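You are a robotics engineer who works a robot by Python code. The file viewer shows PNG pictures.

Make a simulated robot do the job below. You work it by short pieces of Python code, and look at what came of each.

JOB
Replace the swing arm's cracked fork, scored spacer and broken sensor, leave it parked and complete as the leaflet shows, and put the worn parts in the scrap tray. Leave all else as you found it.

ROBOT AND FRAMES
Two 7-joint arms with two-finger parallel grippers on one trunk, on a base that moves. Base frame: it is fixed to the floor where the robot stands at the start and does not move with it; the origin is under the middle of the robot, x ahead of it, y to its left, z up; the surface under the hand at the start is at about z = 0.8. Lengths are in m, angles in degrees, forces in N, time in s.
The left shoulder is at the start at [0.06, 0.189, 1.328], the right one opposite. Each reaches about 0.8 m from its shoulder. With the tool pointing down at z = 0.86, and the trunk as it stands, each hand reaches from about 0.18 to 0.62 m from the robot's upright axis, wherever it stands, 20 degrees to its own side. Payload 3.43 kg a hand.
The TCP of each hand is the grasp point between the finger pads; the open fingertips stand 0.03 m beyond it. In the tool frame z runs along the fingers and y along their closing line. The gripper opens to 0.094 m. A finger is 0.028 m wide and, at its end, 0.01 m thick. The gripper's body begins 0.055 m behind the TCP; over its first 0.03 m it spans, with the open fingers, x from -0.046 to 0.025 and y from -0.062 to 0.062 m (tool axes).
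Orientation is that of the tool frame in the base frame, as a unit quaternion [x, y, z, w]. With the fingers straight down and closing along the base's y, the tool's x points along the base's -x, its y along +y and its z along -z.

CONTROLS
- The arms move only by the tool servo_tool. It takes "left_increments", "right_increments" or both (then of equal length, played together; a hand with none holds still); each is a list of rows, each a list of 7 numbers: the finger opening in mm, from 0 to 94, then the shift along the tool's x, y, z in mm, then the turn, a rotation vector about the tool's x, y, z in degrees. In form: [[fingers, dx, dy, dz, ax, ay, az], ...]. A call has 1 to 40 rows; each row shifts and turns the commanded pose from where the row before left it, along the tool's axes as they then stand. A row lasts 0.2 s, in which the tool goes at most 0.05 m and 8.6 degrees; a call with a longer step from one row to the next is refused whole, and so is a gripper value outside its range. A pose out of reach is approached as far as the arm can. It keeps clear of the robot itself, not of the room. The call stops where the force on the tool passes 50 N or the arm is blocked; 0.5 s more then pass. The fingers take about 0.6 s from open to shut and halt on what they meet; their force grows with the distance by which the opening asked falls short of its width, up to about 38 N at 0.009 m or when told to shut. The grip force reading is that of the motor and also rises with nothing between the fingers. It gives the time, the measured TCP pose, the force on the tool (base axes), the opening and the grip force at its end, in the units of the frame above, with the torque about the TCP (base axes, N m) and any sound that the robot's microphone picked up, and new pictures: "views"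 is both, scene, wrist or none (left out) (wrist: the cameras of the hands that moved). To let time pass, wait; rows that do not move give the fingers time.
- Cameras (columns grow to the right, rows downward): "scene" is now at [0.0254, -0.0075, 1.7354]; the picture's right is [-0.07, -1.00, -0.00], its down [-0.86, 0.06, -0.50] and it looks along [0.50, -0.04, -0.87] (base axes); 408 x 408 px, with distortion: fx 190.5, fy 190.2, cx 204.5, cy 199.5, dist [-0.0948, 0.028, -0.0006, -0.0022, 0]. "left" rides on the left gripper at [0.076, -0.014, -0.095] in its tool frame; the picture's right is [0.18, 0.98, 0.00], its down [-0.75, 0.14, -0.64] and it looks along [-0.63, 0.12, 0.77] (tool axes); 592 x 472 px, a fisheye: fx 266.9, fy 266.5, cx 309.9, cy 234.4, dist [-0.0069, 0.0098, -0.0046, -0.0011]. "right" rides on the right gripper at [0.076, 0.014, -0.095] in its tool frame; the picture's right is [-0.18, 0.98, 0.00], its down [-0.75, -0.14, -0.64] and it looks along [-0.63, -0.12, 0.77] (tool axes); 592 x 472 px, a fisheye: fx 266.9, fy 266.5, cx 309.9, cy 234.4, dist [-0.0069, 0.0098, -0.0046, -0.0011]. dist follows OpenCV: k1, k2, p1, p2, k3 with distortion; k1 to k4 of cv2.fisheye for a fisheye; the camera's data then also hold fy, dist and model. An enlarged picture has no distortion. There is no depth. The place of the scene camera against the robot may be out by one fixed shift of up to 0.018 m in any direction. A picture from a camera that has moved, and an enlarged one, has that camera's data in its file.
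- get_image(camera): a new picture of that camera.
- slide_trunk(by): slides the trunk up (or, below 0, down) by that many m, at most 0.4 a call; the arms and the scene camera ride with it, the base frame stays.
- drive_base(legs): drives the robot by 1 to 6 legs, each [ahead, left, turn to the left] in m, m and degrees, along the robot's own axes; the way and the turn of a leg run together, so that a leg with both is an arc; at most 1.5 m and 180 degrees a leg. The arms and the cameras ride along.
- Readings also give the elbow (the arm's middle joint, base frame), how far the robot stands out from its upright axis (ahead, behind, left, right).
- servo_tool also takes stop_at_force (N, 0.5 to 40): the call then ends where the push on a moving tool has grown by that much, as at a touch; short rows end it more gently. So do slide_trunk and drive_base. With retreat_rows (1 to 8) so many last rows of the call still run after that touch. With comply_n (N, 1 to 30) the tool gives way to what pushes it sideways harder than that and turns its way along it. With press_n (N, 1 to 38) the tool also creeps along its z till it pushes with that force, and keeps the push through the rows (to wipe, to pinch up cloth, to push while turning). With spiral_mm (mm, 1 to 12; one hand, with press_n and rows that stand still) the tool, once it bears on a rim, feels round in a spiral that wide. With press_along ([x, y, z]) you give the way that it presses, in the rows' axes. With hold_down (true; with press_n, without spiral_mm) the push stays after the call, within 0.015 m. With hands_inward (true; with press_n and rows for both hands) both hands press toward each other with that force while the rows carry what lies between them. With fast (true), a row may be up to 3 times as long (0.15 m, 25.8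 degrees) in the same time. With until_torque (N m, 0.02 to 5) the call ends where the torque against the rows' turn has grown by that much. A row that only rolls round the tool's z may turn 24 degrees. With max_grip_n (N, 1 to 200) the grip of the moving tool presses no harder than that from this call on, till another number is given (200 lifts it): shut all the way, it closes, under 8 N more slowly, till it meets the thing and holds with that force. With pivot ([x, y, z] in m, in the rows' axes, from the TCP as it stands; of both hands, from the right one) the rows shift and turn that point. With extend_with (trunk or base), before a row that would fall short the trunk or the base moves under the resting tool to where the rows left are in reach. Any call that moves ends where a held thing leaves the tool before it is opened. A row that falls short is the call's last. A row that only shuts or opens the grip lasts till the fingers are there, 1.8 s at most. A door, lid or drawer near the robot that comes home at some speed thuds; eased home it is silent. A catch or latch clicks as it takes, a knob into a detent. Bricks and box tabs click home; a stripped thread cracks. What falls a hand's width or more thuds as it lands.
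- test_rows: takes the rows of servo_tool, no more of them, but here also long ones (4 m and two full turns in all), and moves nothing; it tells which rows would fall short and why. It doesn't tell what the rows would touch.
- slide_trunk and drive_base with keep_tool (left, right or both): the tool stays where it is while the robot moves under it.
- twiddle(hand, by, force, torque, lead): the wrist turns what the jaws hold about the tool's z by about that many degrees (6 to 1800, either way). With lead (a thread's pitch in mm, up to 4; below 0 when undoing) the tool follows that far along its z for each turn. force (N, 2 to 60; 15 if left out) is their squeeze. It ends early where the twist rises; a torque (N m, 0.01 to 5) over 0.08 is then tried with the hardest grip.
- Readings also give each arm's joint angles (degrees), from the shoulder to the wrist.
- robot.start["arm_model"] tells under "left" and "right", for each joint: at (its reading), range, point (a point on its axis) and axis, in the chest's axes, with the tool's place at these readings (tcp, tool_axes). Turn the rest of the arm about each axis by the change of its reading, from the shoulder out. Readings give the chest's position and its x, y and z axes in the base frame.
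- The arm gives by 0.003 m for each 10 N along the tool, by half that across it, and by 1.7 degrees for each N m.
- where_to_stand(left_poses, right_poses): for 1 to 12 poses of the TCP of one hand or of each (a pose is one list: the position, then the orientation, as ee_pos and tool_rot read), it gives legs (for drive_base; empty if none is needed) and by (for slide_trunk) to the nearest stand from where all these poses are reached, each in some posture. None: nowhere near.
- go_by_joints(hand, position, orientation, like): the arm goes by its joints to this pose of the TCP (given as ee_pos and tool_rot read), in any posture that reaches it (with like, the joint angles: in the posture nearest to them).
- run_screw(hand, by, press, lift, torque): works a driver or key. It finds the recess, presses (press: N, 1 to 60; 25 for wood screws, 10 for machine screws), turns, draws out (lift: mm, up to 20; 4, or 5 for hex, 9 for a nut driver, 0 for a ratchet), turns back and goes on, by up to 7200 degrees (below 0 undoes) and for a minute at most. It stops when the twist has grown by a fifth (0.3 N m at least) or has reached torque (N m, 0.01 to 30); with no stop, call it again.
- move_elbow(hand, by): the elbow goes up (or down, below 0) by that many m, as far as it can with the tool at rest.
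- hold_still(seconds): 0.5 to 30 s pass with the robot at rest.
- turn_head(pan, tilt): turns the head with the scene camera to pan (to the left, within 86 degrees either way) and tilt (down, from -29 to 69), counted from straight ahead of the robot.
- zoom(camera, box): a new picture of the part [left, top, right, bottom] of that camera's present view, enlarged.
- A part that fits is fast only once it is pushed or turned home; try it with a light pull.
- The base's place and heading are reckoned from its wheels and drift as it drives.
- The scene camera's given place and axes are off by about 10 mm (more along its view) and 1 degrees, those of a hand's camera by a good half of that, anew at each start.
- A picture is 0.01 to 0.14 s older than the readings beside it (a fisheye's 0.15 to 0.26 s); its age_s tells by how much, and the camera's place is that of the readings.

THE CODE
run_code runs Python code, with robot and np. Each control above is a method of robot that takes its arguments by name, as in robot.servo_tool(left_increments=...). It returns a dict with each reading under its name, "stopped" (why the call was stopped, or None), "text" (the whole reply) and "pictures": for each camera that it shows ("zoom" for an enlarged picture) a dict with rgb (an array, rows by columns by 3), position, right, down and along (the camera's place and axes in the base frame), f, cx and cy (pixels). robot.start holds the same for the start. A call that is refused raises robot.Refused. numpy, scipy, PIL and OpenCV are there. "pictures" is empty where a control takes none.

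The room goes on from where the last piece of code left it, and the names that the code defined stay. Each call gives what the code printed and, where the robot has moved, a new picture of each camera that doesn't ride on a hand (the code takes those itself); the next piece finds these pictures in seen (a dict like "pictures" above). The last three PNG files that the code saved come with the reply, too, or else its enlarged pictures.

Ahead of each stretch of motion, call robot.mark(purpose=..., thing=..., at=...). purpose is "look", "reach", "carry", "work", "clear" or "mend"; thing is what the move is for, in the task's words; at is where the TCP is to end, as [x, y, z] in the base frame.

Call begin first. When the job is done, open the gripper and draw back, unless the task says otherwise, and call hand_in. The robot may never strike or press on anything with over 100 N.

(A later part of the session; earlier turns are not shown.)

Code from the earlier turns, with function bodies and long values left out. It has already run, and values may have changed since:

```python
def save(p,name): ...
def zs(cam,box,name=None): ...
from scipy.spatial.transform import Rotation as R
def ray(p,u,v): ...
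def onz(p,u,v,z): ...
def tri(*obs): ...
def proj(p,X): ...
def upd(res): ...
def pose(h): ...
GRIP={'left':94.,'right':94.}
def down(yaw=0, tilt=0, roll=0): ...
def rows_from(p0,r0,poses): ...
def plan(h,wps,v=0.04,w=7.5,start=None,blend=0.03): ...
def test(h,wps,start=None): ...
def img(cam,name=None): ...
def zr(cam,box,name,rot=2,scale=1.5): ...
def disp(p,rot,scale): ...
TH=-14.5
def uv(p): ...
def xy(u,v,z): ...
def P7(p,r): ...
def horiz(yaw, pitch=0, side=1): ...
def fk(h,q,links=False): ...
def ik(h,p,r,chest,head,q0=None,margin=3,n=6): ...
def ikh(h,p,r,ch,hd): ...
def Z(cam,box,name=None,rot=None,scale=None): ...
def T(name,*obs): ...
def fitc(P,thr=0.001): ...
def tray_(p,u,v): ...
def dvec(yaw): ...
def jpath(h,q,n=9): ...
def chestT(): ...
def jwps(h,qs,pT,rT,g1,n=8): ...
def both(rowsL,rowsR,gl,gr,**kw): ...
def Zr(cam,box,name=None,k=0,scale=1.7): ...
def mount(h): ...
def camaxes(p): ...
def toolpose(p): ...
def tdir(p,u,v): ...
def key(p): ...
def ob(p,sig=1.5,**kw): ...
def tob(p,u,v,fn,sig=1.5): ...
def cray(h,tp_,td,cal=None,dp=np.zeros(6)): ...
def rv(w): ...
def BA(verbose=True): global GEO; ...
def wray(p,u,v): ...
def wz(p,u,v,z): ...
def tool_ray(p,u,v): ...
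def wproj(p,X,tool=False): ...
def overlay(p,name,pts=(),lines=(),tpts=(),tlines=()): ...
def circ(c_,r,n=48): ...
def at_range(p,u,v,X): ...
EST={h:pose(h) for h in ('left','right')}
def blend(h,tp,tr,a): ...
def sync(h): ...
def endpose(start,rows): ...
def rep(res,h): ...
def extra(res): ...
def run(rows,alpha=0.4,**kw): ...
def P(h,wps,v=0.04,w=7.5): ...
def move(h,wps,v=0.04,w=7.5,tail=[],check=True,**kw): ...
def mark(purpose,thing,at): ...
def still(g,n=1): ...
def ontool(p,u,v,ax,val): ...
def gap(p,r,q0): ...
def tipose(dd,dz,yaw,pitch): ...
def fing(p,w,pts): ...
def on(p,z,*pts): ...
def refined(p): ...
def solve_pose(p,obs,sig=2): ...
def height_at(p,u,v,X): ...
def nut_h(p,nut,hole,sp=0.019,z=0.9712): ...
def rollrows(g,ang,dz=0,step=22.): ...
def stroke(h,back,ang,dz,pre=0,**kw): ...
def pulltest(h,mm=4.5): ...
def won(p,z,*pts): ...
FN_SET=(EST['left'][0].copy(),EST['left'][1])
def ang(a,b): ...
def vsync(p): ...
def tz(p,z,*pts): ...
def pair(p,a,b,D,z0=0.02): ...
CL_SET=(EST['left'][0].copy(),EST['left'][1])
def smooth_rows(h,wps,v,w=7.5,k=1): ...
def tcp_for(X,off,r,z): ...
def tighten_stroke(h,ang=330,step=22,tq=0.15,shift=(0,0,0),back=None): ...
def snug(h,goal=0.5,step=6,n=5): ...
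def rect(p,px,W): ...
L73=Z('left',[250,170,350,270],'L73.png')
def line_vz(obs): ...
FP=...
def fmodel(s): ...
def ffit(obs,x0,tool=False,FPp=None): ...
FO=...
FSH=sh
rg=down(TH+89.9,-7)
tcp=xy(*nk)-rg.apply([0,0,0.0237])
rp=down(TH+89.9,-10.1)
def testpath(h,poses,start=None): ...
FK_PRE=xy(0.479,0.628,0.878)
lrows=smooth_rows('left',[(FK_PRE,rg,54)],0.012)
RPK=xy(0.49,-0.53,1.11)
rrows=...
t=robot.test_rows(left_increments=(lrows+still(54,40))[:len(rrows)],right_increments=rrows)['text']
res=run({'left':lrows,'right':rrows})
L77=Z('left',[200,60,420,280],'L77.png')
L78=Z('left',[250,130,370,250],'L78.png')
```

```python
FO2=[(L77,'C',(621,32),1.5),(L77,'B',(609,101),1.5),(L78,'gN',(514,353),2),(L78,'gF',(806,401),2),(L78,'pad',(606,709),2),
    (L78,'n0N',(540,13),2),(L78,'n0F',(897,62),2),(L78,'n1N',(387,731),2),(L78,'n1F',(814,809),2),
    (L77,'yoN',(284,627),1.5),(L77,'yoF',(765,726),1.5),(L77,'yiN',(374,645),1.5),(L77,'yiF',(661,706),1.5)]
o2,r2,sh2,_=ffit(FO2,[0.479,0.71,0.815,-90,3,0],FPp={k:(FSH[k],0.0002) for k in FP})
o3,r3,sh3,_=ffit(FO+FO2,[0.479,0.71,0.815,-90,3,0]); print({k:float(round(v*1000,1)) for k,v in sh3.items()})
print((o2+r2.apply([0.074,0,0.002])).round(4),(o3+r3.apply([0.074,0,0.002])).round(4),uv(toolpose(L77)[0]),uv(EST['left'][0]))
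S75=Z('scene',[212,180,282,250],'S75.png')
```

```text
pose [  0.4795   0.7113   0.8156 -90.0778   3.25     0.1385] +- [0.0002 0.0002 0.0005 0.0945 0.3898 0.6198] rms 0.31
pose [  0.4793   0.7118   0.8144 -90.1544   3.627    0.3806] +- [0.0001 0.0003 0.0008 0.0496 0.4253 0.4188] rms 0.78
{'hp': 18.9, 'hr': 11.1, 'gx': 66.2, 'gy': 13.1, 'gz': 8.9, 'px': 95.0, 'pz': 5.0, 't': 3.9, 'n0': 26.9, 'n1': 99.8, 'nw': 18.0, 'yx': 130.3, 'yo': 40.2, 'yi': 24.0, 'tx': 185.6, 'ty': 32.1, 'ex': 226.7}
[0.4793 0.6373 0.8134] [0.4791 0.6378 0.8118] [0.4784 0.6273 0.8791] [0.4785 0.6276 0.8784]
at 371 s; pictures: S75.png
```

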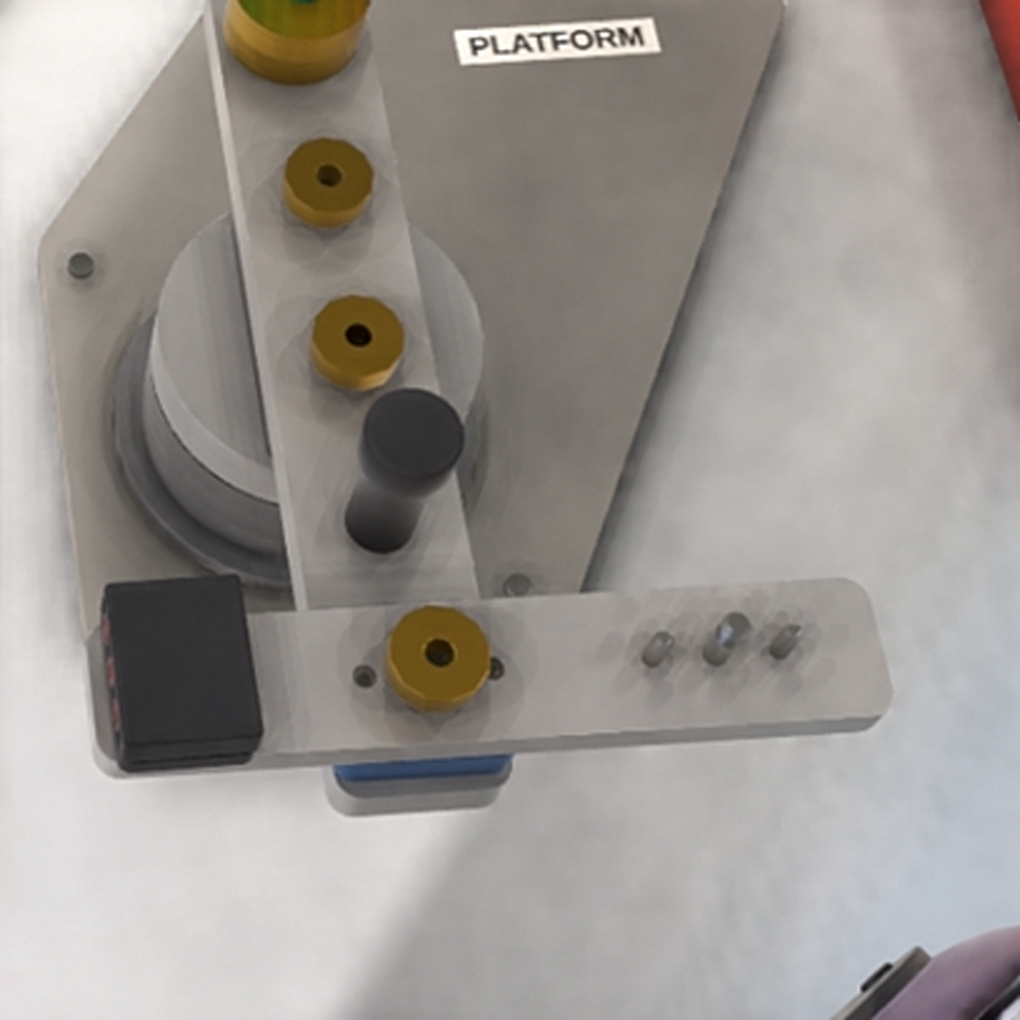

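```python
print(won(S75,0.952,(364,677),(495,667),(654,655),(718,651),(783,645),(880,650)),won(S75,0.978,(735,628)),won(S75,0.968,(438,652)),won(S75,0.8145,(517,585)))
FK_TCP=xy(0.4793,0.640,0.8373)
mark('reach','new fork',FK_TCP)
res=move('left',[(xy(0.4793,0.639,0.852),rg,50),(FK_TCP,rg,48)],v=0.005,stop_at_force=6)
if not res['stopped']:
    res=run({'left':still(0,1)+still(0,2)})
    L79=Z('left',[200,60,420,280],'L79.png')
```

```text
[[ 0.4217 -0.0384  0.952 ]
 [ 0.4218 -0.0775  0.952 ]
 [ 0.4218 -0.1252  0.952 ]
 [ 0.4216 -0.1444  0.952 ]
 [ 0.422  -0.1641  0.952 ]
 [ 0.4182 -0.1925  0.952 ]] [[ 0.4187 -0.1415  0.978 ]] [[ 0.4218 -0.0575  0.968 ]] [[ 0.5016 -0.1285  0.8145]]
left uv [0.4805 0.6405 0.8363] eul [89.9  7.2  0.1] F [-0.2, 0.2, 0.4] T [-0.03, 0.02, 0.02] w 0.0484 gf 0.2 q [50, 68, 28, 58, 9, 32, 32] stop: None t 373.8
   off target mm [ 1.2  0.5 -1. ] deg [-0.2   0.06 -0.06]
left uv [0.4803 0.6403 0.8367] eul [89.9  7.2  0.1] F [0.5, -0.6, 1.6] T [0.06, 0.01, -0.04] w 0.0352 gf 37.8 q [50, 68, 28, 58, 8, 32, 32] stop: None t 375.0
   off target mm [ 0.5  0.1 -0.2] deg [-0.12  0.03 -0.03]
at 375 s; pictures: scene, L79.png
```

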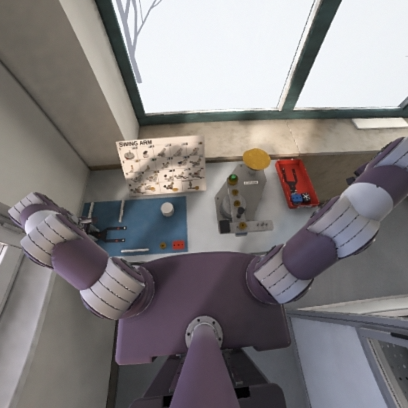

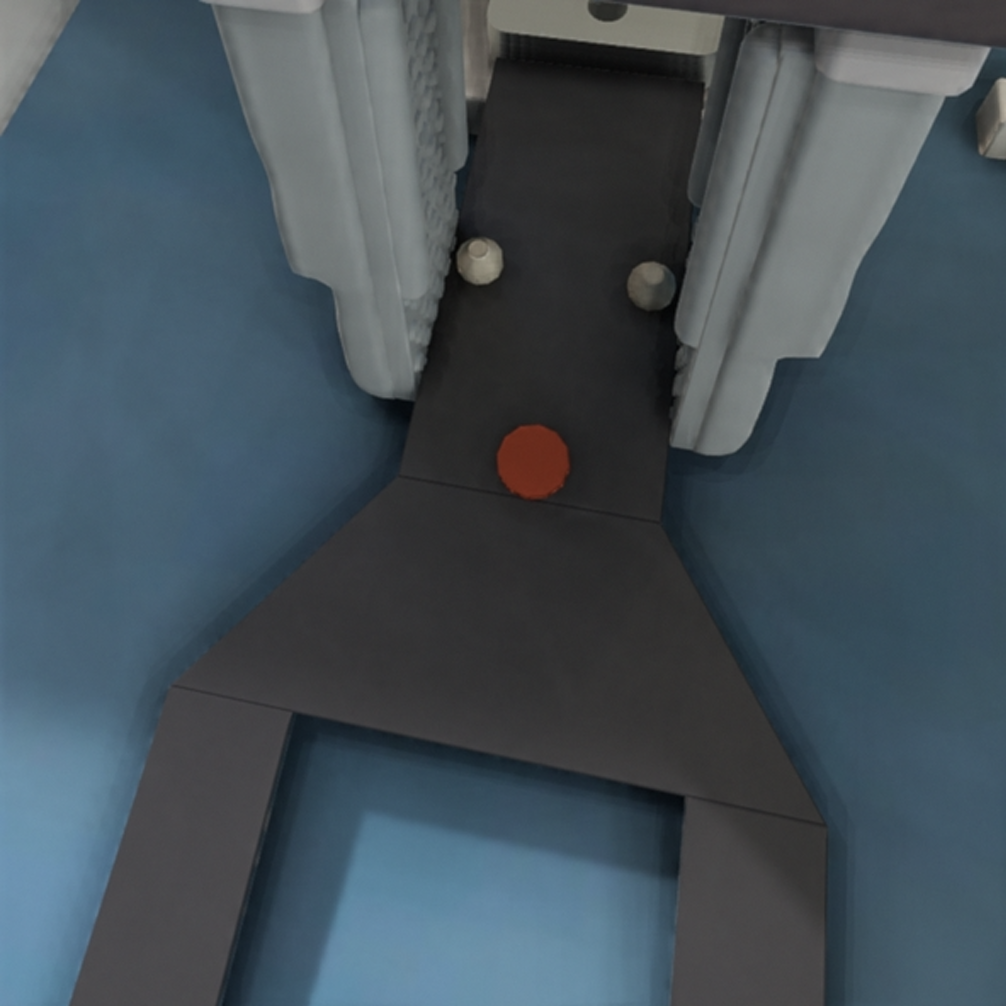

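```python
rp=down(TH+89.8,-10.4); FK_HV=xy(0.421,-0.2135,1.022)
rows=smooth_rows('left',[(xy(0.4803,0.634,0.858),rg,0,0.012),(xy(0.476,0.57,0.895),rp,0,0.025),(xy(0.45,0.38,1.0),rp,0),(xy(0.425,0.2,1.042),rp,0),(xy(0.421,-0.15,1.042),rp,0),(FK_HV,rp,0,0.02)],0.04)+still(0,2)
print(len(rows)); t=robot.test_rows(left_increments=rows)['text']; print(t); assert t.startswith('every')
mark('carry','new fork',FK_HV)
res=run({'left':rows})
L80=Z('left',[200,60,420,280],'L80.png')
L81=Z('left',[60,40,360,340],'L81.png')
S76=Z('scene',[222,190,292,260],'S76.png')
```

```text
33
every row is in reach
left uv [ 0.4211 -0.2156  1.0198] eul [90.1 10.3  0. ] F [0.5, -0.5, -2.0] T [-0.05, 0.01, -0.01] w 0.0352 gf 37.5 q [-65, 70, -9, 66, 6, 44, 151] stop: None t 382.5
   off target mm [ 0.1 -2.1 -2.2] deg [0.09 0.   0.26]
at 382 s; pictures: scene, L80.png, L81.png, S76.png
```

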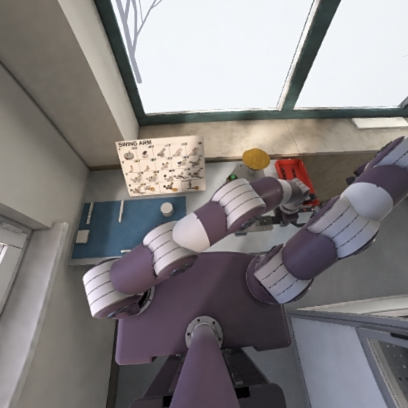

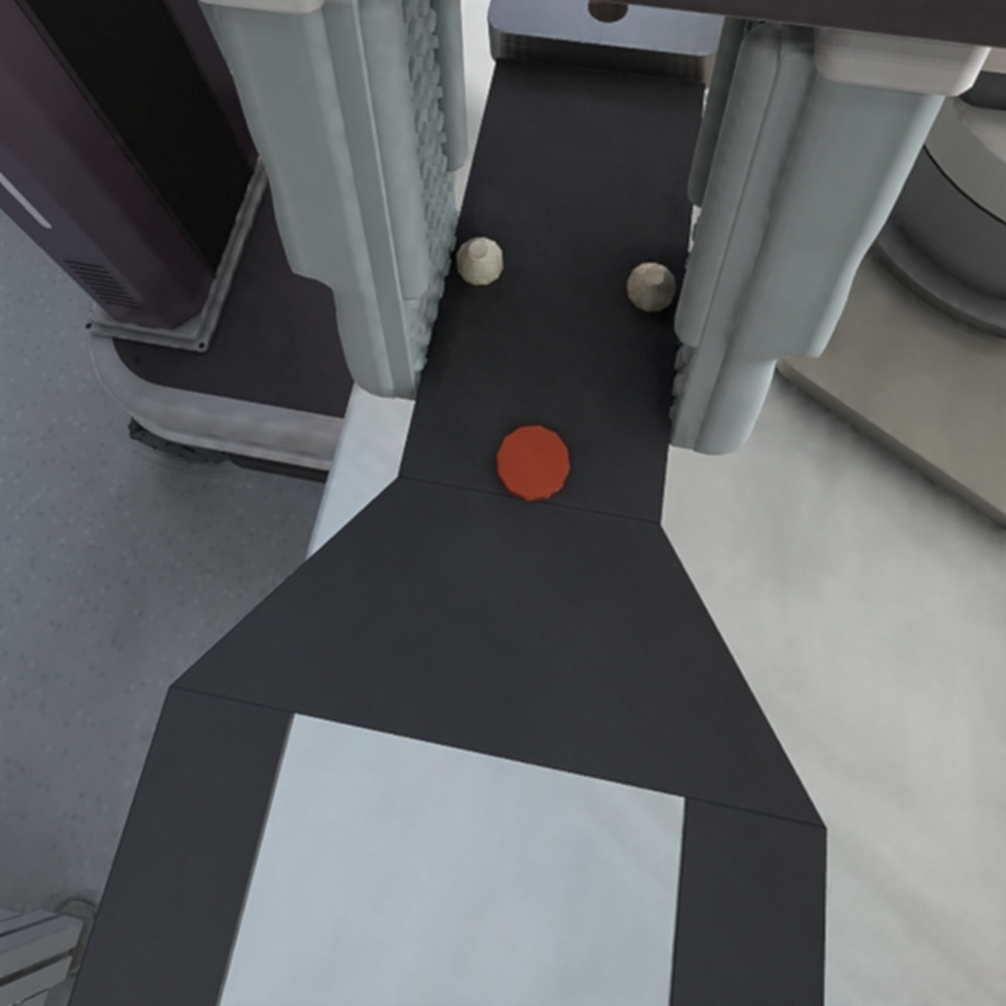

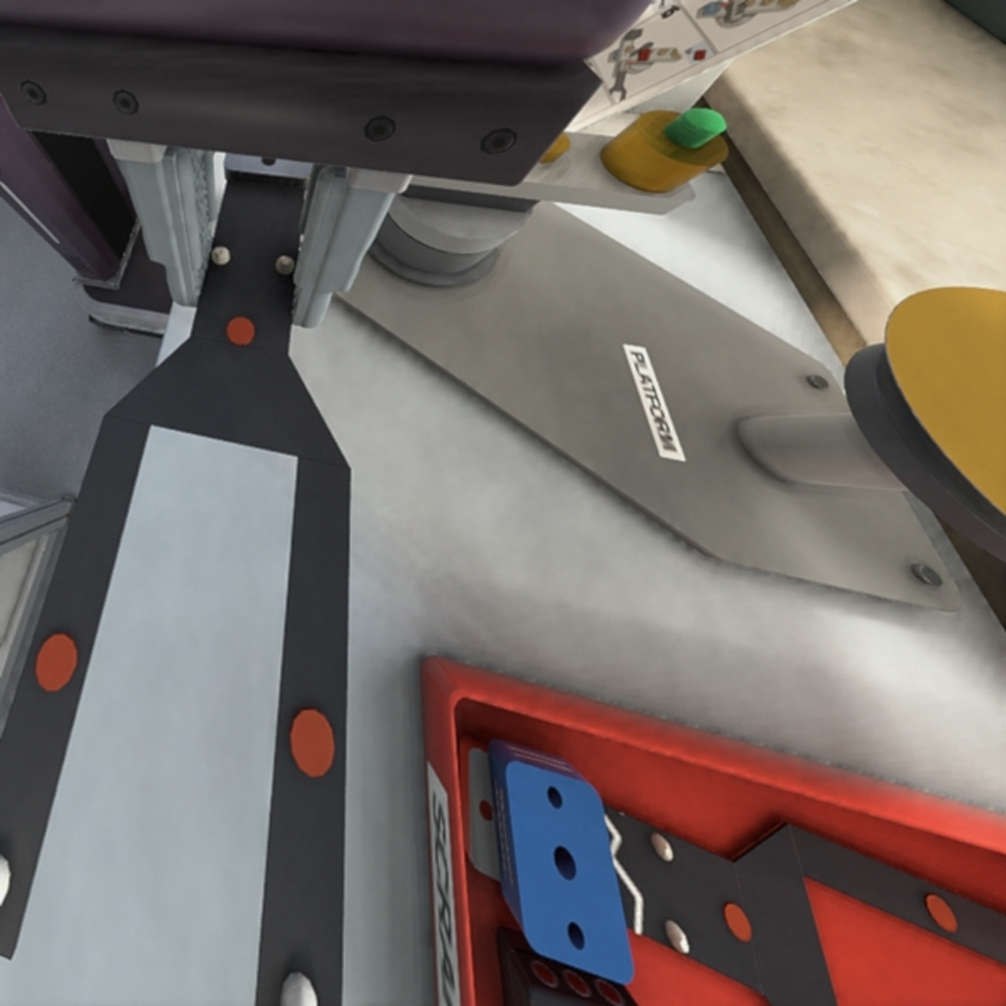

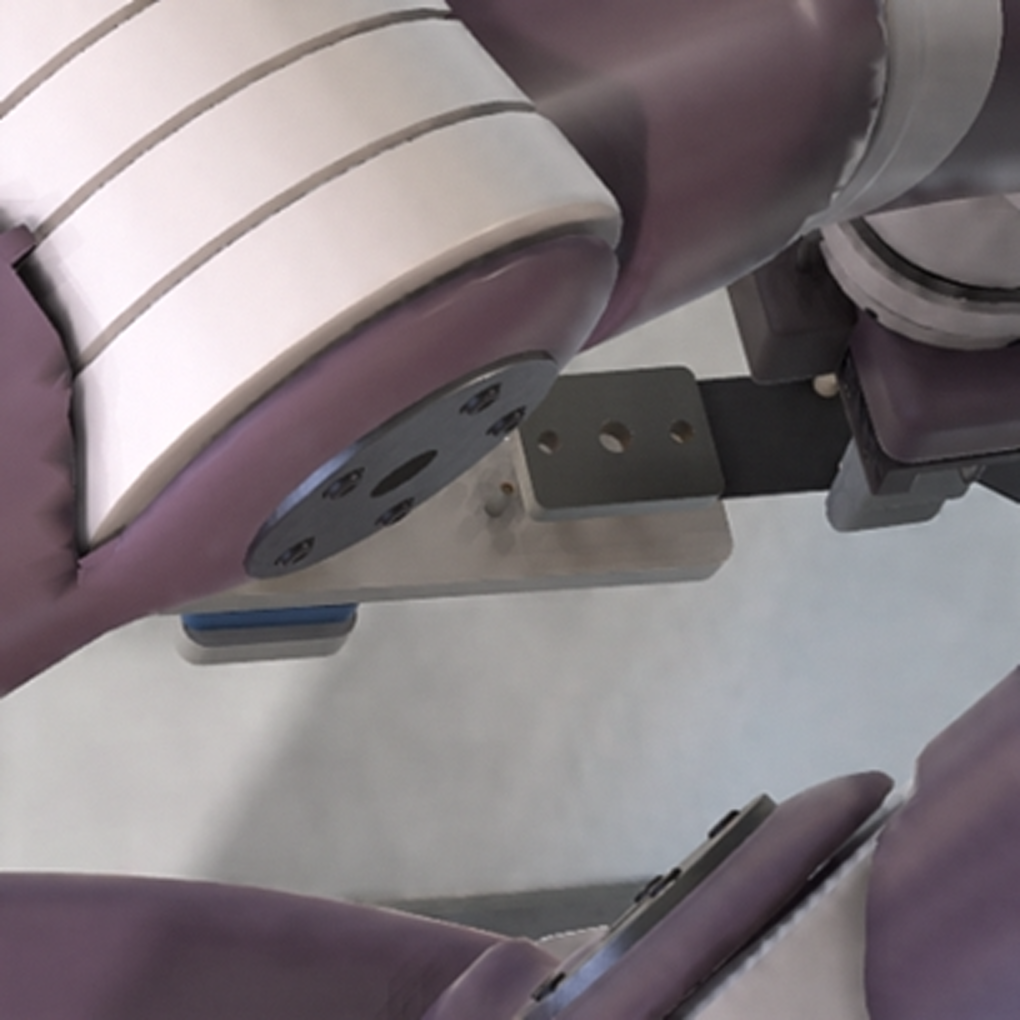

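```python
FSH=sh3
FO3=[(L80,'B',(607,8),3),(L80,'gN',(478,247),1.5),(L80,'gF',(653,272),1.5),(L80,'pad',(533,462),1.5),
    (L80,'n0N',(496,58),2),(L80,'n0F',(704,83),2),(L80,'n1N',(399,476),1.5),(L80,'n1F',(661,523),1.5),
    (L80,'yoN',(170,686),1.5),(L80,'yoF',(826,828),1.5),(L80,'yiN',(295,713),1.5),(L80,'yiF',(685,797),1.5),(L81,'tpN',(56,662),1.5),(L81,'tpF',(312,742),1.5)]
o4,r4,_,_=ffit(FO3,[0.421,-0.1455,0.994,-90,0,0],FPp={k:(FSH[k],0.0002) for k in FP})
print('tcp',uv(toolpose(L80)[0]),uv(EST['left'][0]))
print('landmarks',won(L81,0.8148,(817,381)),won(L81,0.8136,(926,573)),won(L81,0.838,(425,657)))
zt=o4[2]+0.011
print('root by scene',won(S76,zt,(547,440),(614,436),(681,432)))
print('pin',won(S76,0.968,(507,488)),won(S75,0.968,(666,638),(795,630)), 'bar edge',won(S76,0.952,(400,578),(690,560)),won(S75,0.952,(560,737),(850,717)))
```

```text
pose [  0.4203  -0.1461   0.994  -89.7102  -0.0167   0.1951] +- [0.0002 0.0001 0.0006 0.0781 0.2879 0.4297] rms 0.29
tcp [ 0.4207 -0.2153  1.0202] [ 0.4211 -0.2156  1.0198]
landmarks [[ 0.8533 -0.1554  0.8148]] [[ 0.855  -0.2675  0.8136]] [[ 0.5424 -0.3589  0.838 ]]
root by scene [[ 0.4209 -0.126   1.005 ]
 [ 0.4206 -0.1451  1.005 ]
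 [ 0.4203 -0.1643  1.005 ]]
pin [[ 0.4213 -0.124   0.968 ]] [[ 0.4209 -0.1245  0.968 ]
 [ 0.4205 -0.1625  0.968 ]] bar edge [[ 0.4017 -0.0916  0.952 ]
 [ 0.4005 -0.1786  0.952 ]] [[ 0.3989 -0.0924  0.952 ]
 [ 0.3984 -0.1783  0.952 ]]
at 382 s; pictures: none, as the robot has not moved
```

```python
t0,r0=toolpose(L80); FK_OFF=r0.inv().apply(xy(*o4)-t0); FK_REL=r0.inv()*R.from_euler('z',TH,degrees=True)*r4
def fork_tcp(u,v,z,head):
    r=R.from_euler('z',TH+head,degrees=True)*FK_REL.inv(); return xy(u,v,z)-r.apply(FK_OFF),r
EST['left']=((t0+EST['left'][0])/2,EST['left'][1])
p1,r1=fork_tcp(0.4206,-0.1440,0.9825,-90.15); print(uv(p1),FK_OFF)
mark('carry','new fork',fork_tcp(0.4206,-0.1440,0.9517,-90.15)[0])
res=move('left',[(p1,r1,0)],v=0.004,tail=still(0,2))
L82=Z('left',[60,40,360,340],'L82.png')
S77=Z('scene',[235,200,285,250],'S77.png')
t,r_=toolpose(L82); print('hole',uv(t+r_.apply(FK_OFF)),(R.from_euler('z',-TH,degrees=True)*r_*FK_REL).as_euler('ZYX',degrees=True))
```

```text
[ 0.4206 -0.2131  1.0087] [-0.0727  0.0006  0.0134]
left uv [ 0.4206 -0.2109  1.0077] eul [89.5 10.3  0.1] F [-0.1, 0.7, -1.8] T [-0.04, 0.05, 0.04] w 0.0352 gf 38.0 q [-65, 70, -8, 66, 7, 42, 150] stop: None t 383.8
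   off target mm [ 0.   2.2 -1. ] deg [-0.04 -0.06  0.02]
hole [ 0.4207 -0.142   0.9816] [-90.2186   0.0245   0.0422]
at 384 s; pictures: scene, L82.png, S77.png
```

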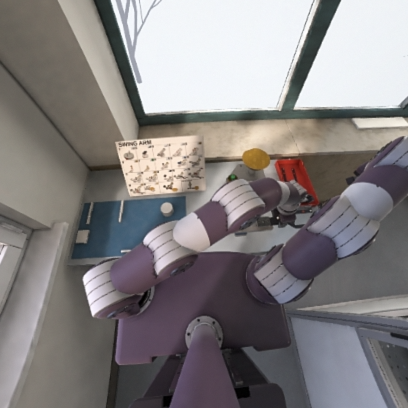

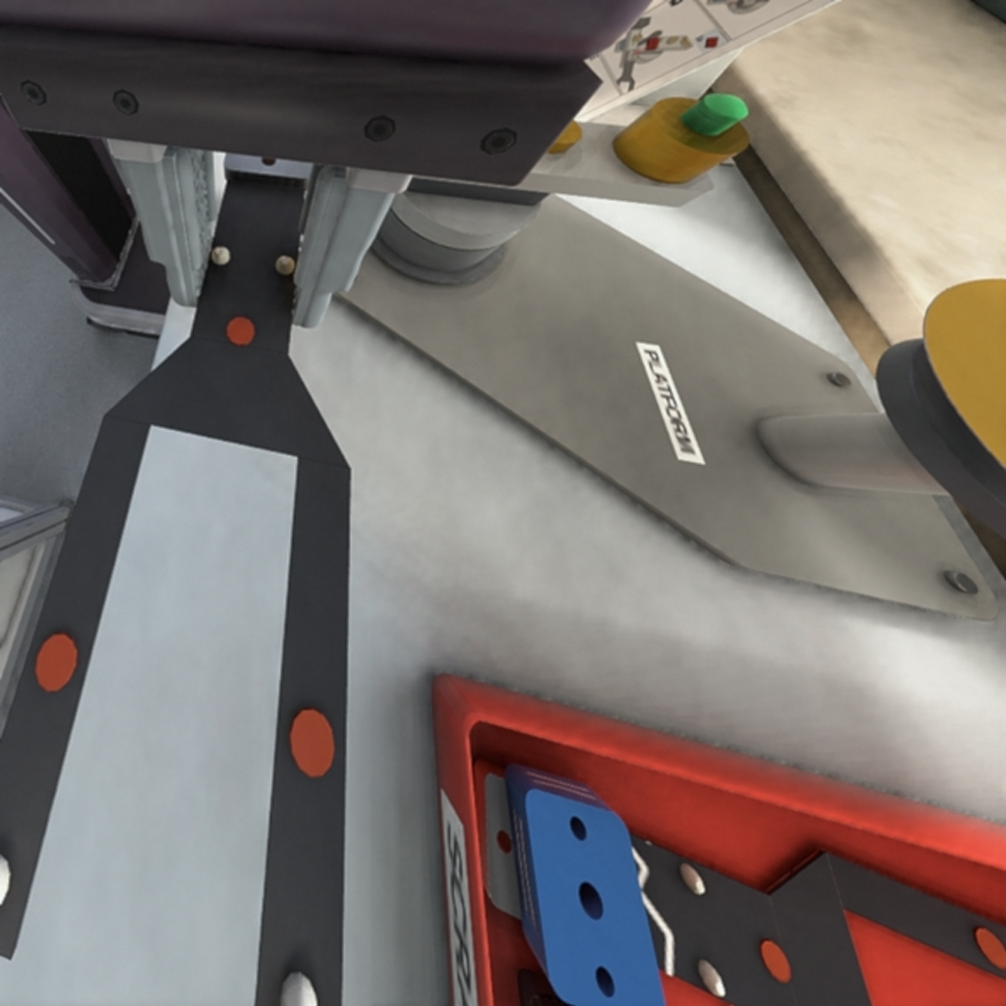

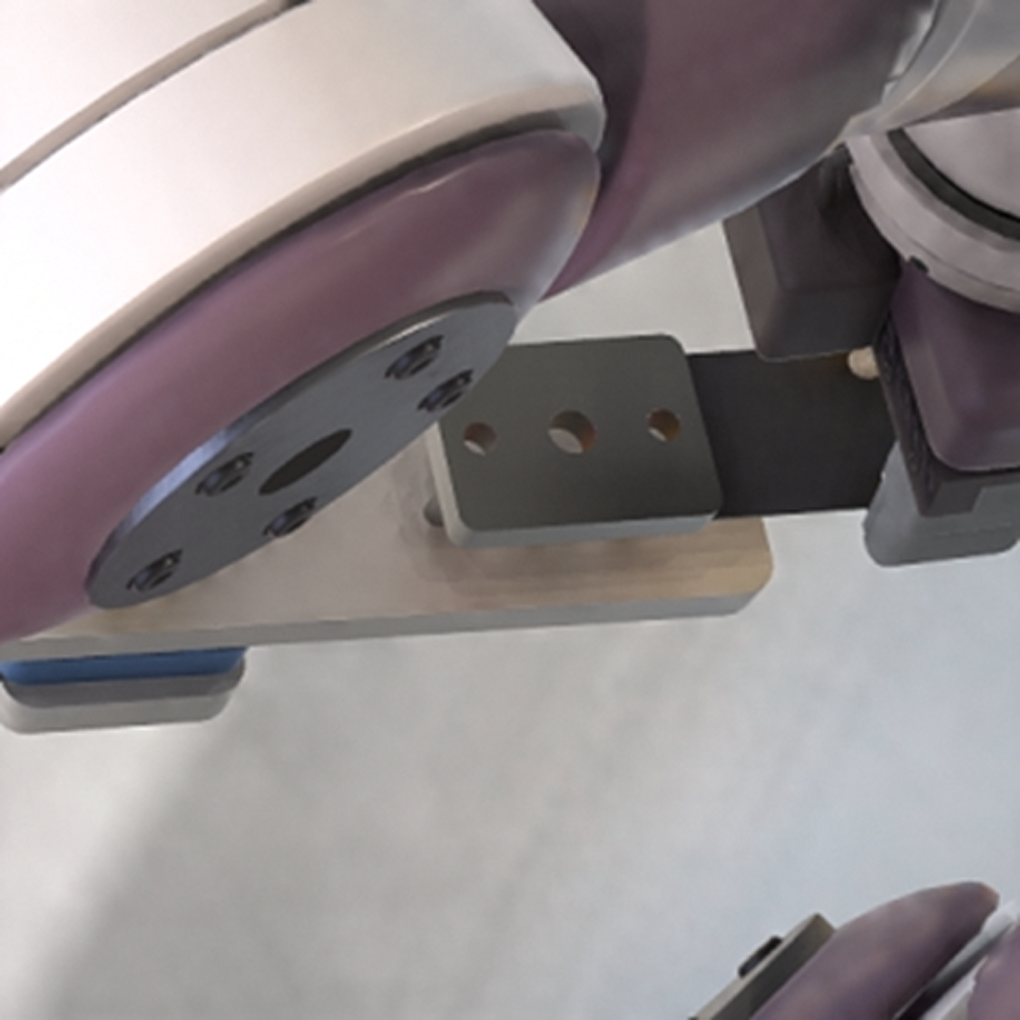

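```python
print('root by scene',won(S77,0.9926,(479,438),(572,431),(663,426)))
print('bar end',won(S77,0.952,(771,555),(742,594)),won(S76,0.952,(731,533),(712,560)),won(S75,0.952,(890,682),(870,715)))
print('spacer corner',won(S77,0.935,(243,672)),won(S76,0.935,(356,621)),won(S75,0.935,(511,772)))
print('landmarks',won(L82,0.8148,(838,379)),won(L82,0.8136,(961,581)),won(L82,0.838,(437,675)))
print(uv(EST['left'][0]),uv(pose('left')[0]))
```

```text
root by scene [[ 0.4216 -0.1229  0.9926]
 [ 0.4216 -0.1423  0.9926]
 [ 0.4213 -0.1611  0.9926]]
bar end [[ 0.406  -0.1931  0.952 ]
 [ 0.3979 -0.1847  0.952 ]] [[ 0.4078 -0.1929  0.952 ]
 [ 0.3999 -0.1851  0.952 ]] [[ 0.4081 -0.1928  0.952 ]
 [ 0.3985 -0.1843  0.952 ]]
spacer corner [[ 0.3947 -0.0806  0.935 ]] [[ 0.3951 -0.0806  0.935 ]] [[ 0.395  -0.0807  0.935 ]]
landmarks [[ 0.8502 -0.1559  0.8148]] [[ 0.8523 -0.2676  0.8136]] [[ 0.541  -0.3574  0.838 ]]
[ 0.4206 -0.2122  1.0083] [ 0.4206 -0.2109  1.0077]
at 384 s; pictures: none, as the robot has not moved
```

```python
def wrow(h,g,du,dv,dz):
    d=EST[h][1].inv().apply(xy(du,dv,dz)); return [g,float(d[0]),float(d[1]),float(d[2]),0,0,0]
rows=[wrow('left',0,-0.2,-1.5,-1)]+[wrow('left',0,0,0,-1.2)]*6+[wrow('left',0,0,0,-2)]*2+[wrow('left',0,0,0,-1.2)]*5+[wrow('left',0,0,0,-2)]*4+[wrow('left',0,0,0,-1.2)]*4+still(0,1)
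res=run({'left':rows},stop_at_force=3.5)
L83=Z('left',[200,60,420,280],'L83.png')
S78=Z('scene',[235,200,285,250],'S78.png')
t,r_=toolpose(L83); print('hole',uv(t+r_.apply(FK_OFF)),(R.from_euler('z',-TH,degrees=True)*r_*FK_REL).as_euler('ZYX',degrees=True))
```

```text
left uv [ 0.4199 -0.2126  0.9927] eul [89.5 10.5  0.1] F [-0.4, -0.1, -1.3] T [-0.09, 0.02, 0.01] w 0.0353 gf 38.0 q [-65, 72, -8, 64, 7, 41, 150] stop: stopped in row 16 (left hand): the force on the tool changed by as much as was asked; the commanded pose now lies on the row's line, as far along as the tool got t 387.4
   off target mm [-0.5  1.1 15.4] deg [-0.19 -0.06  0.02]
   > stopped in row 16 (left hand): the force on the tool changed by as much as was asked; the commanded pose now lies on the row's line, as far along as the tool got
hole [ 0.4204 -0.144   0.9662] [-90.0921  -0.0827   0.0749]
at 387 s; pictures: scene, L83.png, S78.png
```

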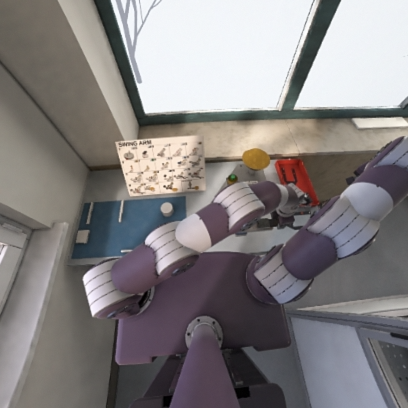

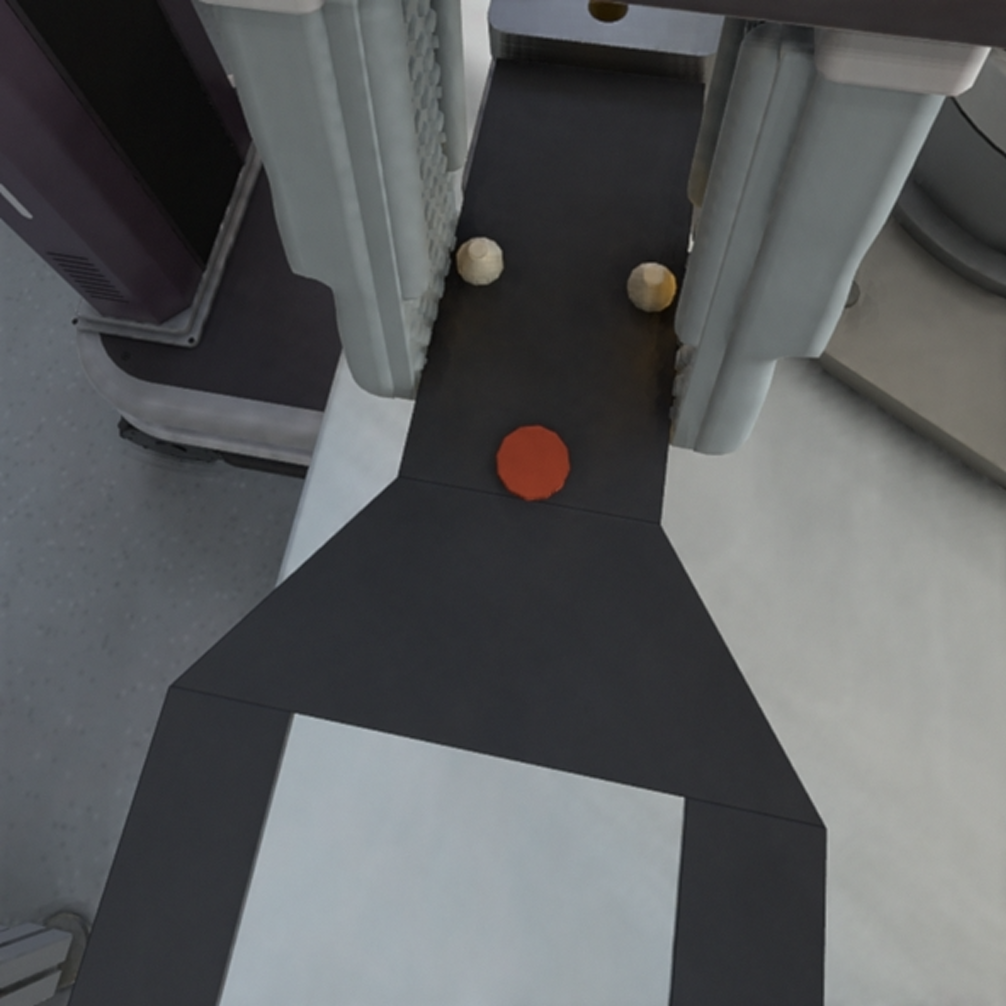

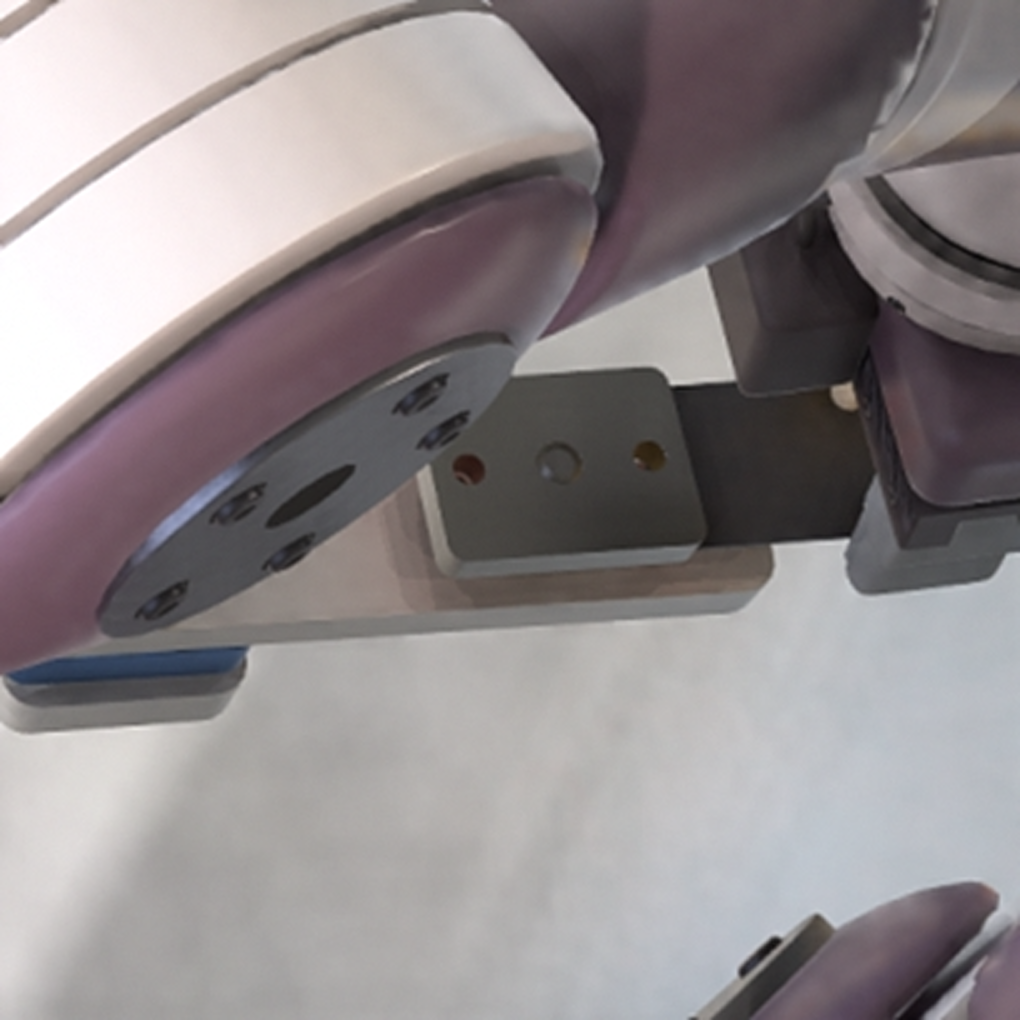

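```python
rows=[wrow('left',0,-0.2,0.4,-0.8)]+[wrow('left',0,0,0,-1.2)]*4+[wrow('left',0,0,0,-1.6)]*4+[wrow('left',0,0,0,-1.2)]*3+still(0,1)
res=run({'left':rows},stop_at_force=4.5)
L84=Z('left',[200,60,420,280],'L84.png')
S79=Z('scene',[235,200,285,250],'S79.png')
t,r_=toolpose(L84); print('hole',uv(t+r_.apply(FK_OFF)),(R.from_euler('z',-TH,degrees=True)*r_*FK_REL).as_euler('ZYX',degrees=True))
```

```text
left uv [ 0.4202 -0.2125  0.9781] eul [89.5 10.2  0.1] F [-0.7, 0.5, 0.5] T [0.08, -0.03, 0.04] w 0.0353 gf 37.8 q [-65, 74, -7, 63, 7, 40, 150] stop: None t 390.2
   off target mm [ 0.5 -0.2  1. ] deg [ 0.32  0.04 -0.  ]
hole [ 0.4205 -0.1429  0.9526] [-90.0756   0.1908   0.13  ]
at 390 s; pictures: scene, L84.png, S79.png
```

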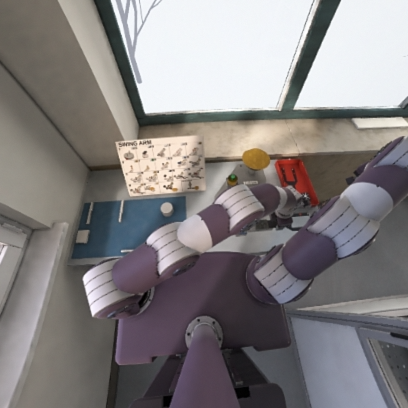

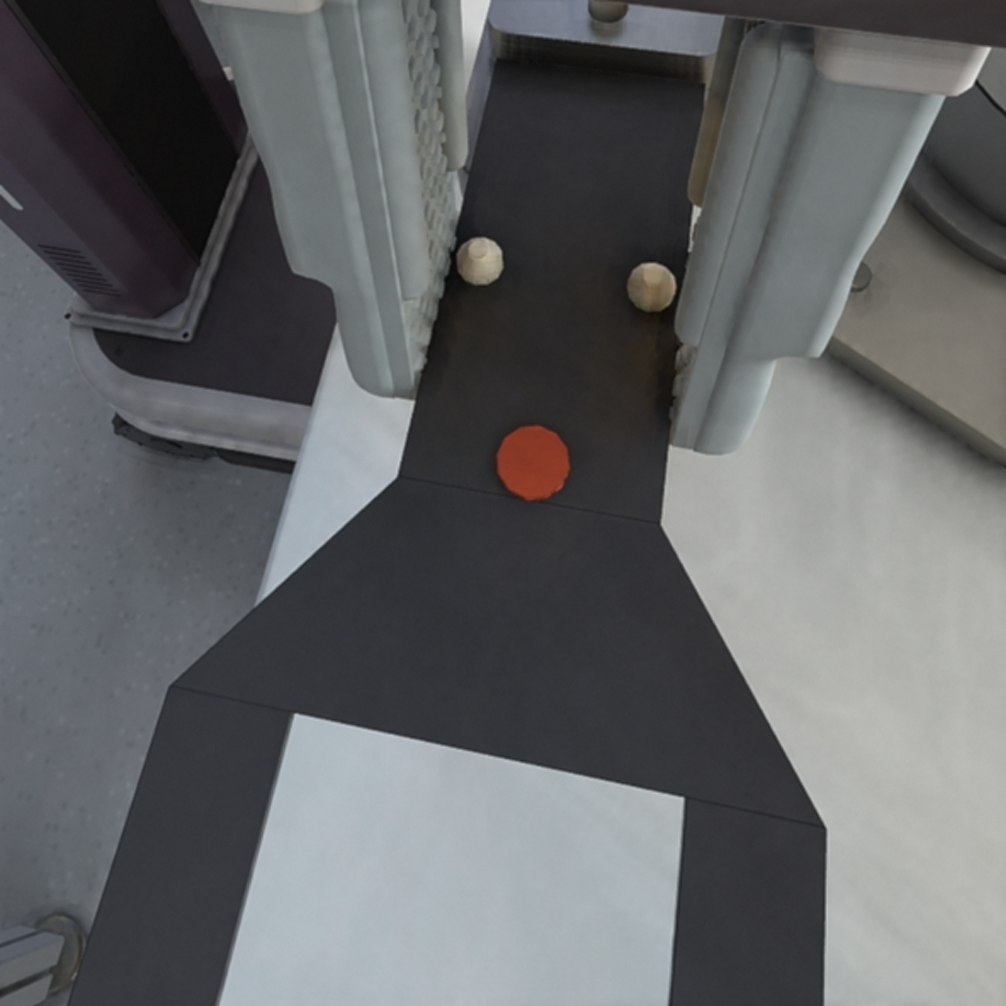

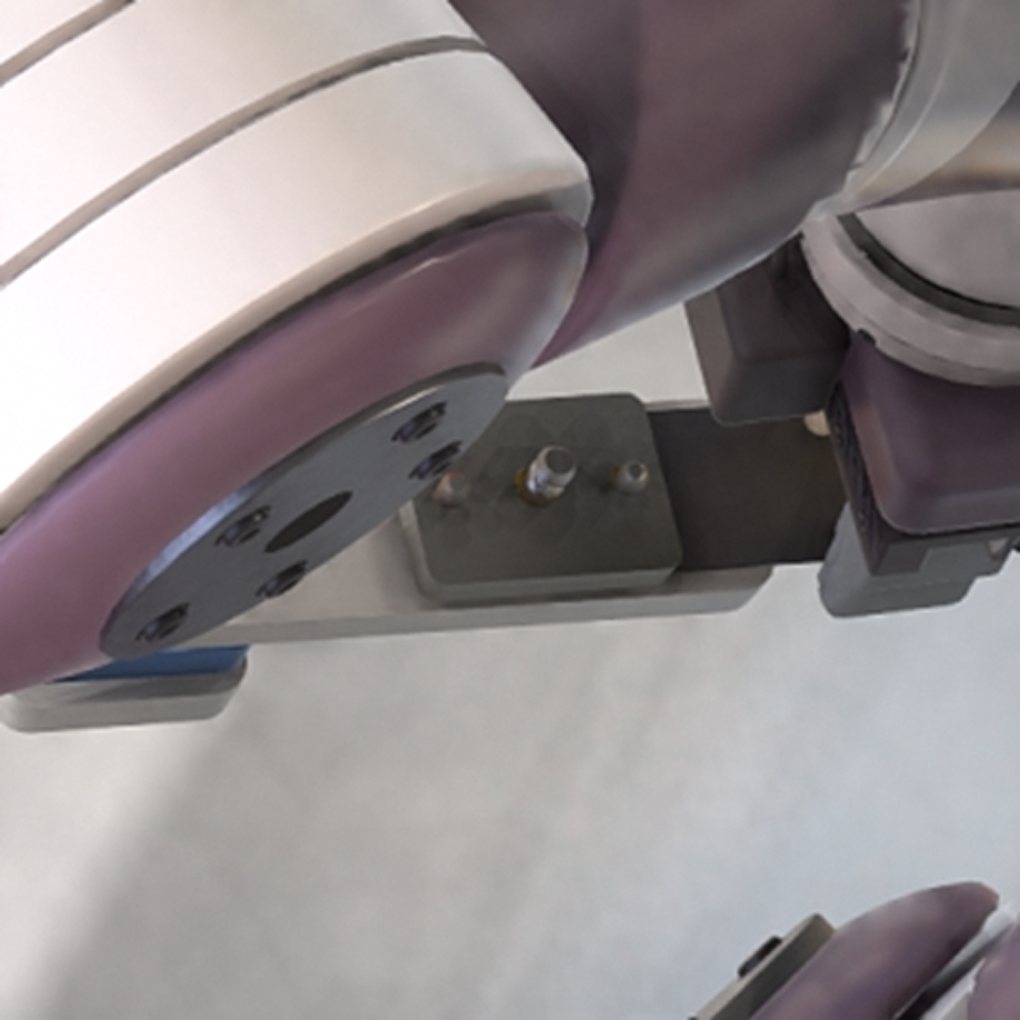

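```python
print(uv(CL_SET[0]) if isinstance(CL_SET,tuple) else uv(CL_SET), type(CL_SET), type(FN_SET))
GRIP['left']=50
CLP=xy(0.4055,0.2241,0.8343)
rows=still(50,2)+smooth_rows('left',[(xy(0.4203,-0.209,1.03),rp,52,0.02),(xy(0.415,-0.12,1.05),down(TH+90,-6),52),(xy(0.408,0.10,1.04),down(TH+90),52),(xy(0.4055,0.21,0.94),down(TH+90),52),(CLP+[0,0,0.04],down(TH+90),52,0.03)],0.042)+still(52,2)
t=robot.test_rows(left_increments=rows)['text']; print(len(rows),t); assert t.startswith('every')
mark('reach','red clamp',CLP)
res=run({'left':rows})
L85=Z('left',[240,110,380,250],'L85.png')
S80=Z('scene',[225,185,305,265],'S80.png')
```

```text
[0.4055 0.2241 0.8343] <class 'tuple'> <class 'tuple'>
23 every row is in reach
left uv [0.4077 0.2235 0.8741] eul [90.   0.1 -0.1] F [0.0, 0.7, 0.1] T [0.02, 0.0, -0.03] w 0.0513 gf 0.0 q [-23, 53, 29, 117, 0, -19, 113] stop: None t 395.2
   off target mm [ 2.2 -0.6 -0.2] deg [-0.07 -0.09 -0.04]
at 395 s; pictures: scene, L85.png, S80.png
```

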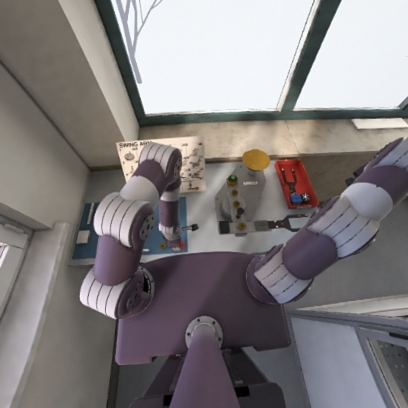

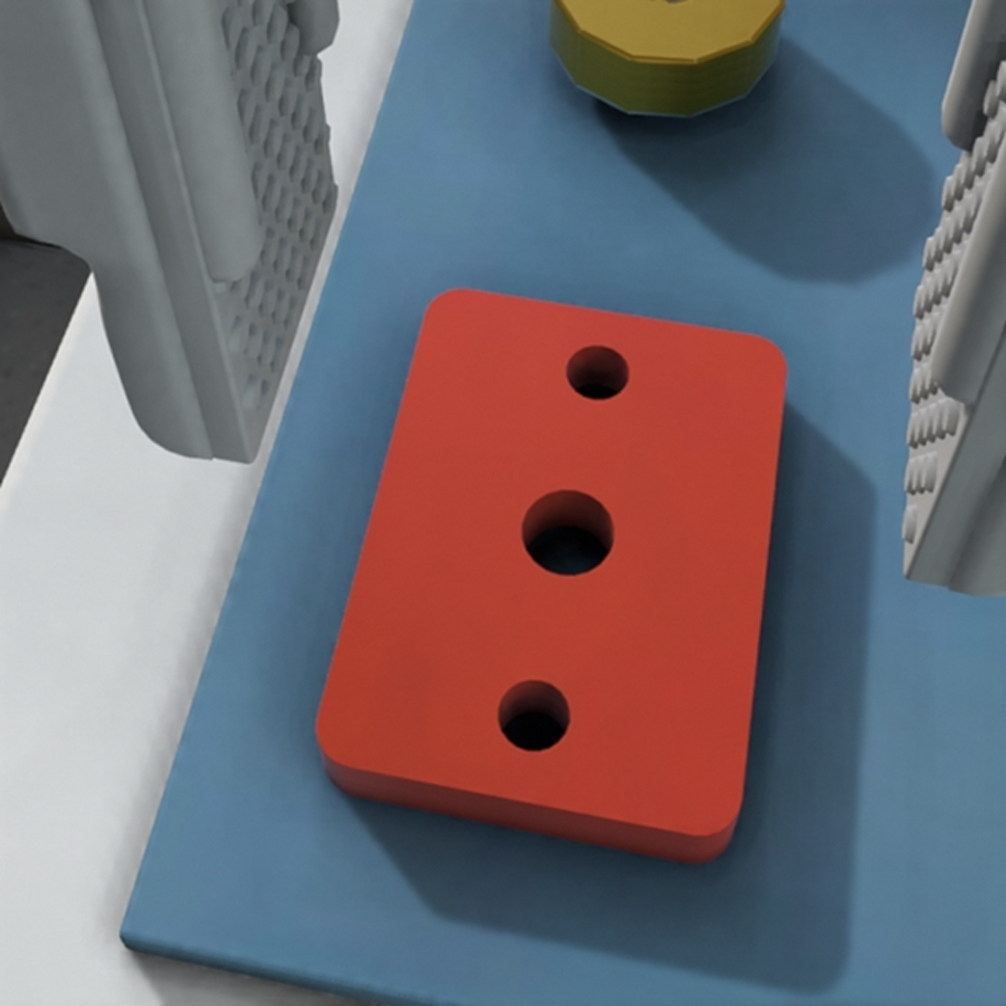

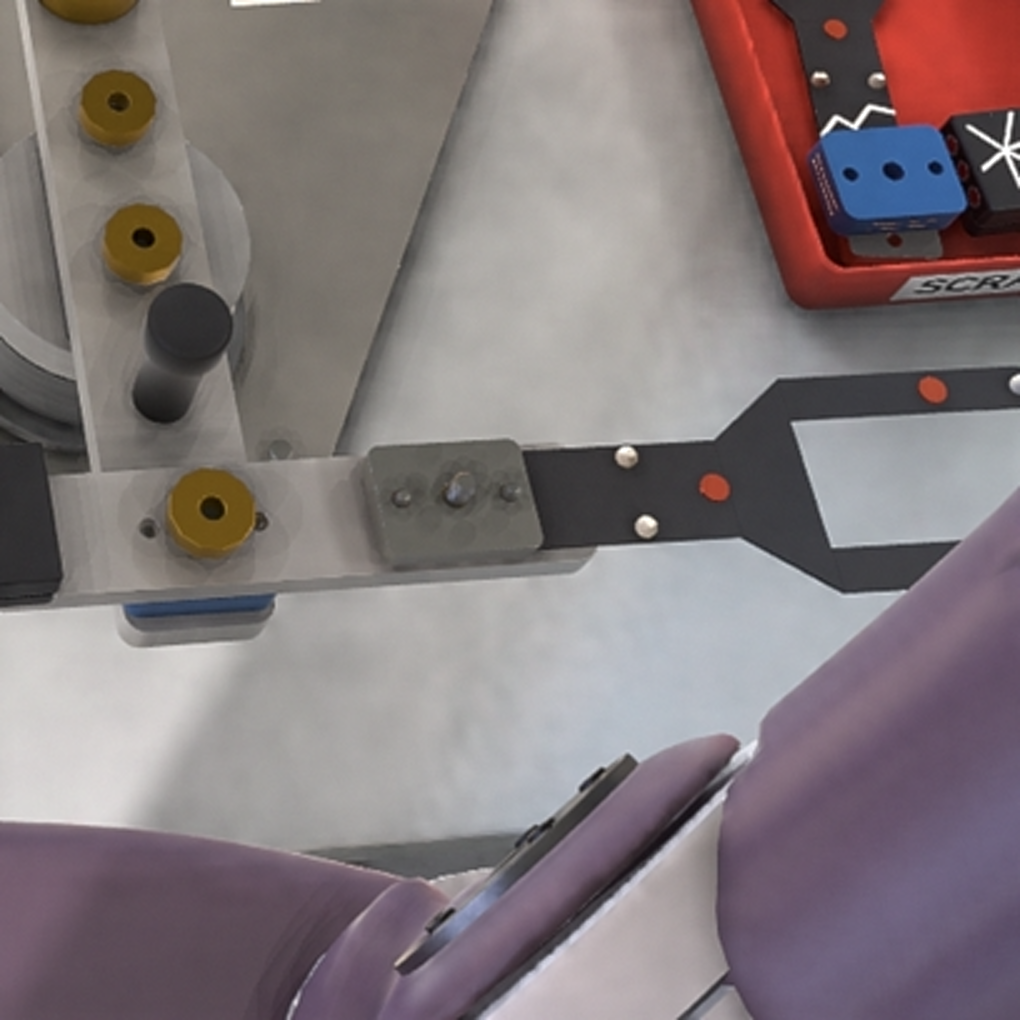

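```python
c=won(L85,0.811,(597,372),(568,532),(534,715)); print(c,ang(c[2],c[0]),pair(L85,(597,372),(534,715),0.038,0.06),uv(toolpose(L85)[0]))
EST['left']=((toolpose(L85)[0]+EST['left'][0])/2,EST['left'][1])
CLG=xy(c[1][0],c[1][1],0.8358); yw=ang(c[2],c[0])
mark('reach','red clamp',CLG)
res=move('left',[(CLG,down(TH+yw),50)],v=0.012)
res=run({'left':still(0,3)},max_grip_n=25)
L86=Z('left',[240,110,380,250],'L86.png')
```

```text
[[0.4053 0.2442 0.811 ]
 [0.4054 0.2251 0.811 ]
 [0.4053 0.206  0.811 ]] 89.99897750780275 (array([-1.164 ,  2.0951, 62.0737]), np.float64(-0.10956750977466116)) [0.4074 0.2235 0.8739]
left uv [0.4061 0.225  0.8365] eul [90.  -0.1  0.1] F [0.3, 0.8, 0.6] T [-0.04, 0.01, -0.01] w 0.0499 gf 0.2 q [-23, 60, 30, 111, 0, -21, 113] stop: None t 397.3
   off target mm [ 0.7 -0.   0.7] deg [ 0.07  0.09 -0.04]
left uv [0.4057 0.2248 0.8363] eul [89.8 -0.3  0.4] F [-0.2, 0.3, 0.4] T [-0.01, 0.02, 0.02] w 0.0391 gf 22.5 q [-23, 60, 30, 111, 0, -21, 113] stop: None t 398.7
   off target mm [ 0.1 -0.2  0.2] deg [ 0.25  0.33 -0.18]
at 399 s; pictures: scene, L86.png
```

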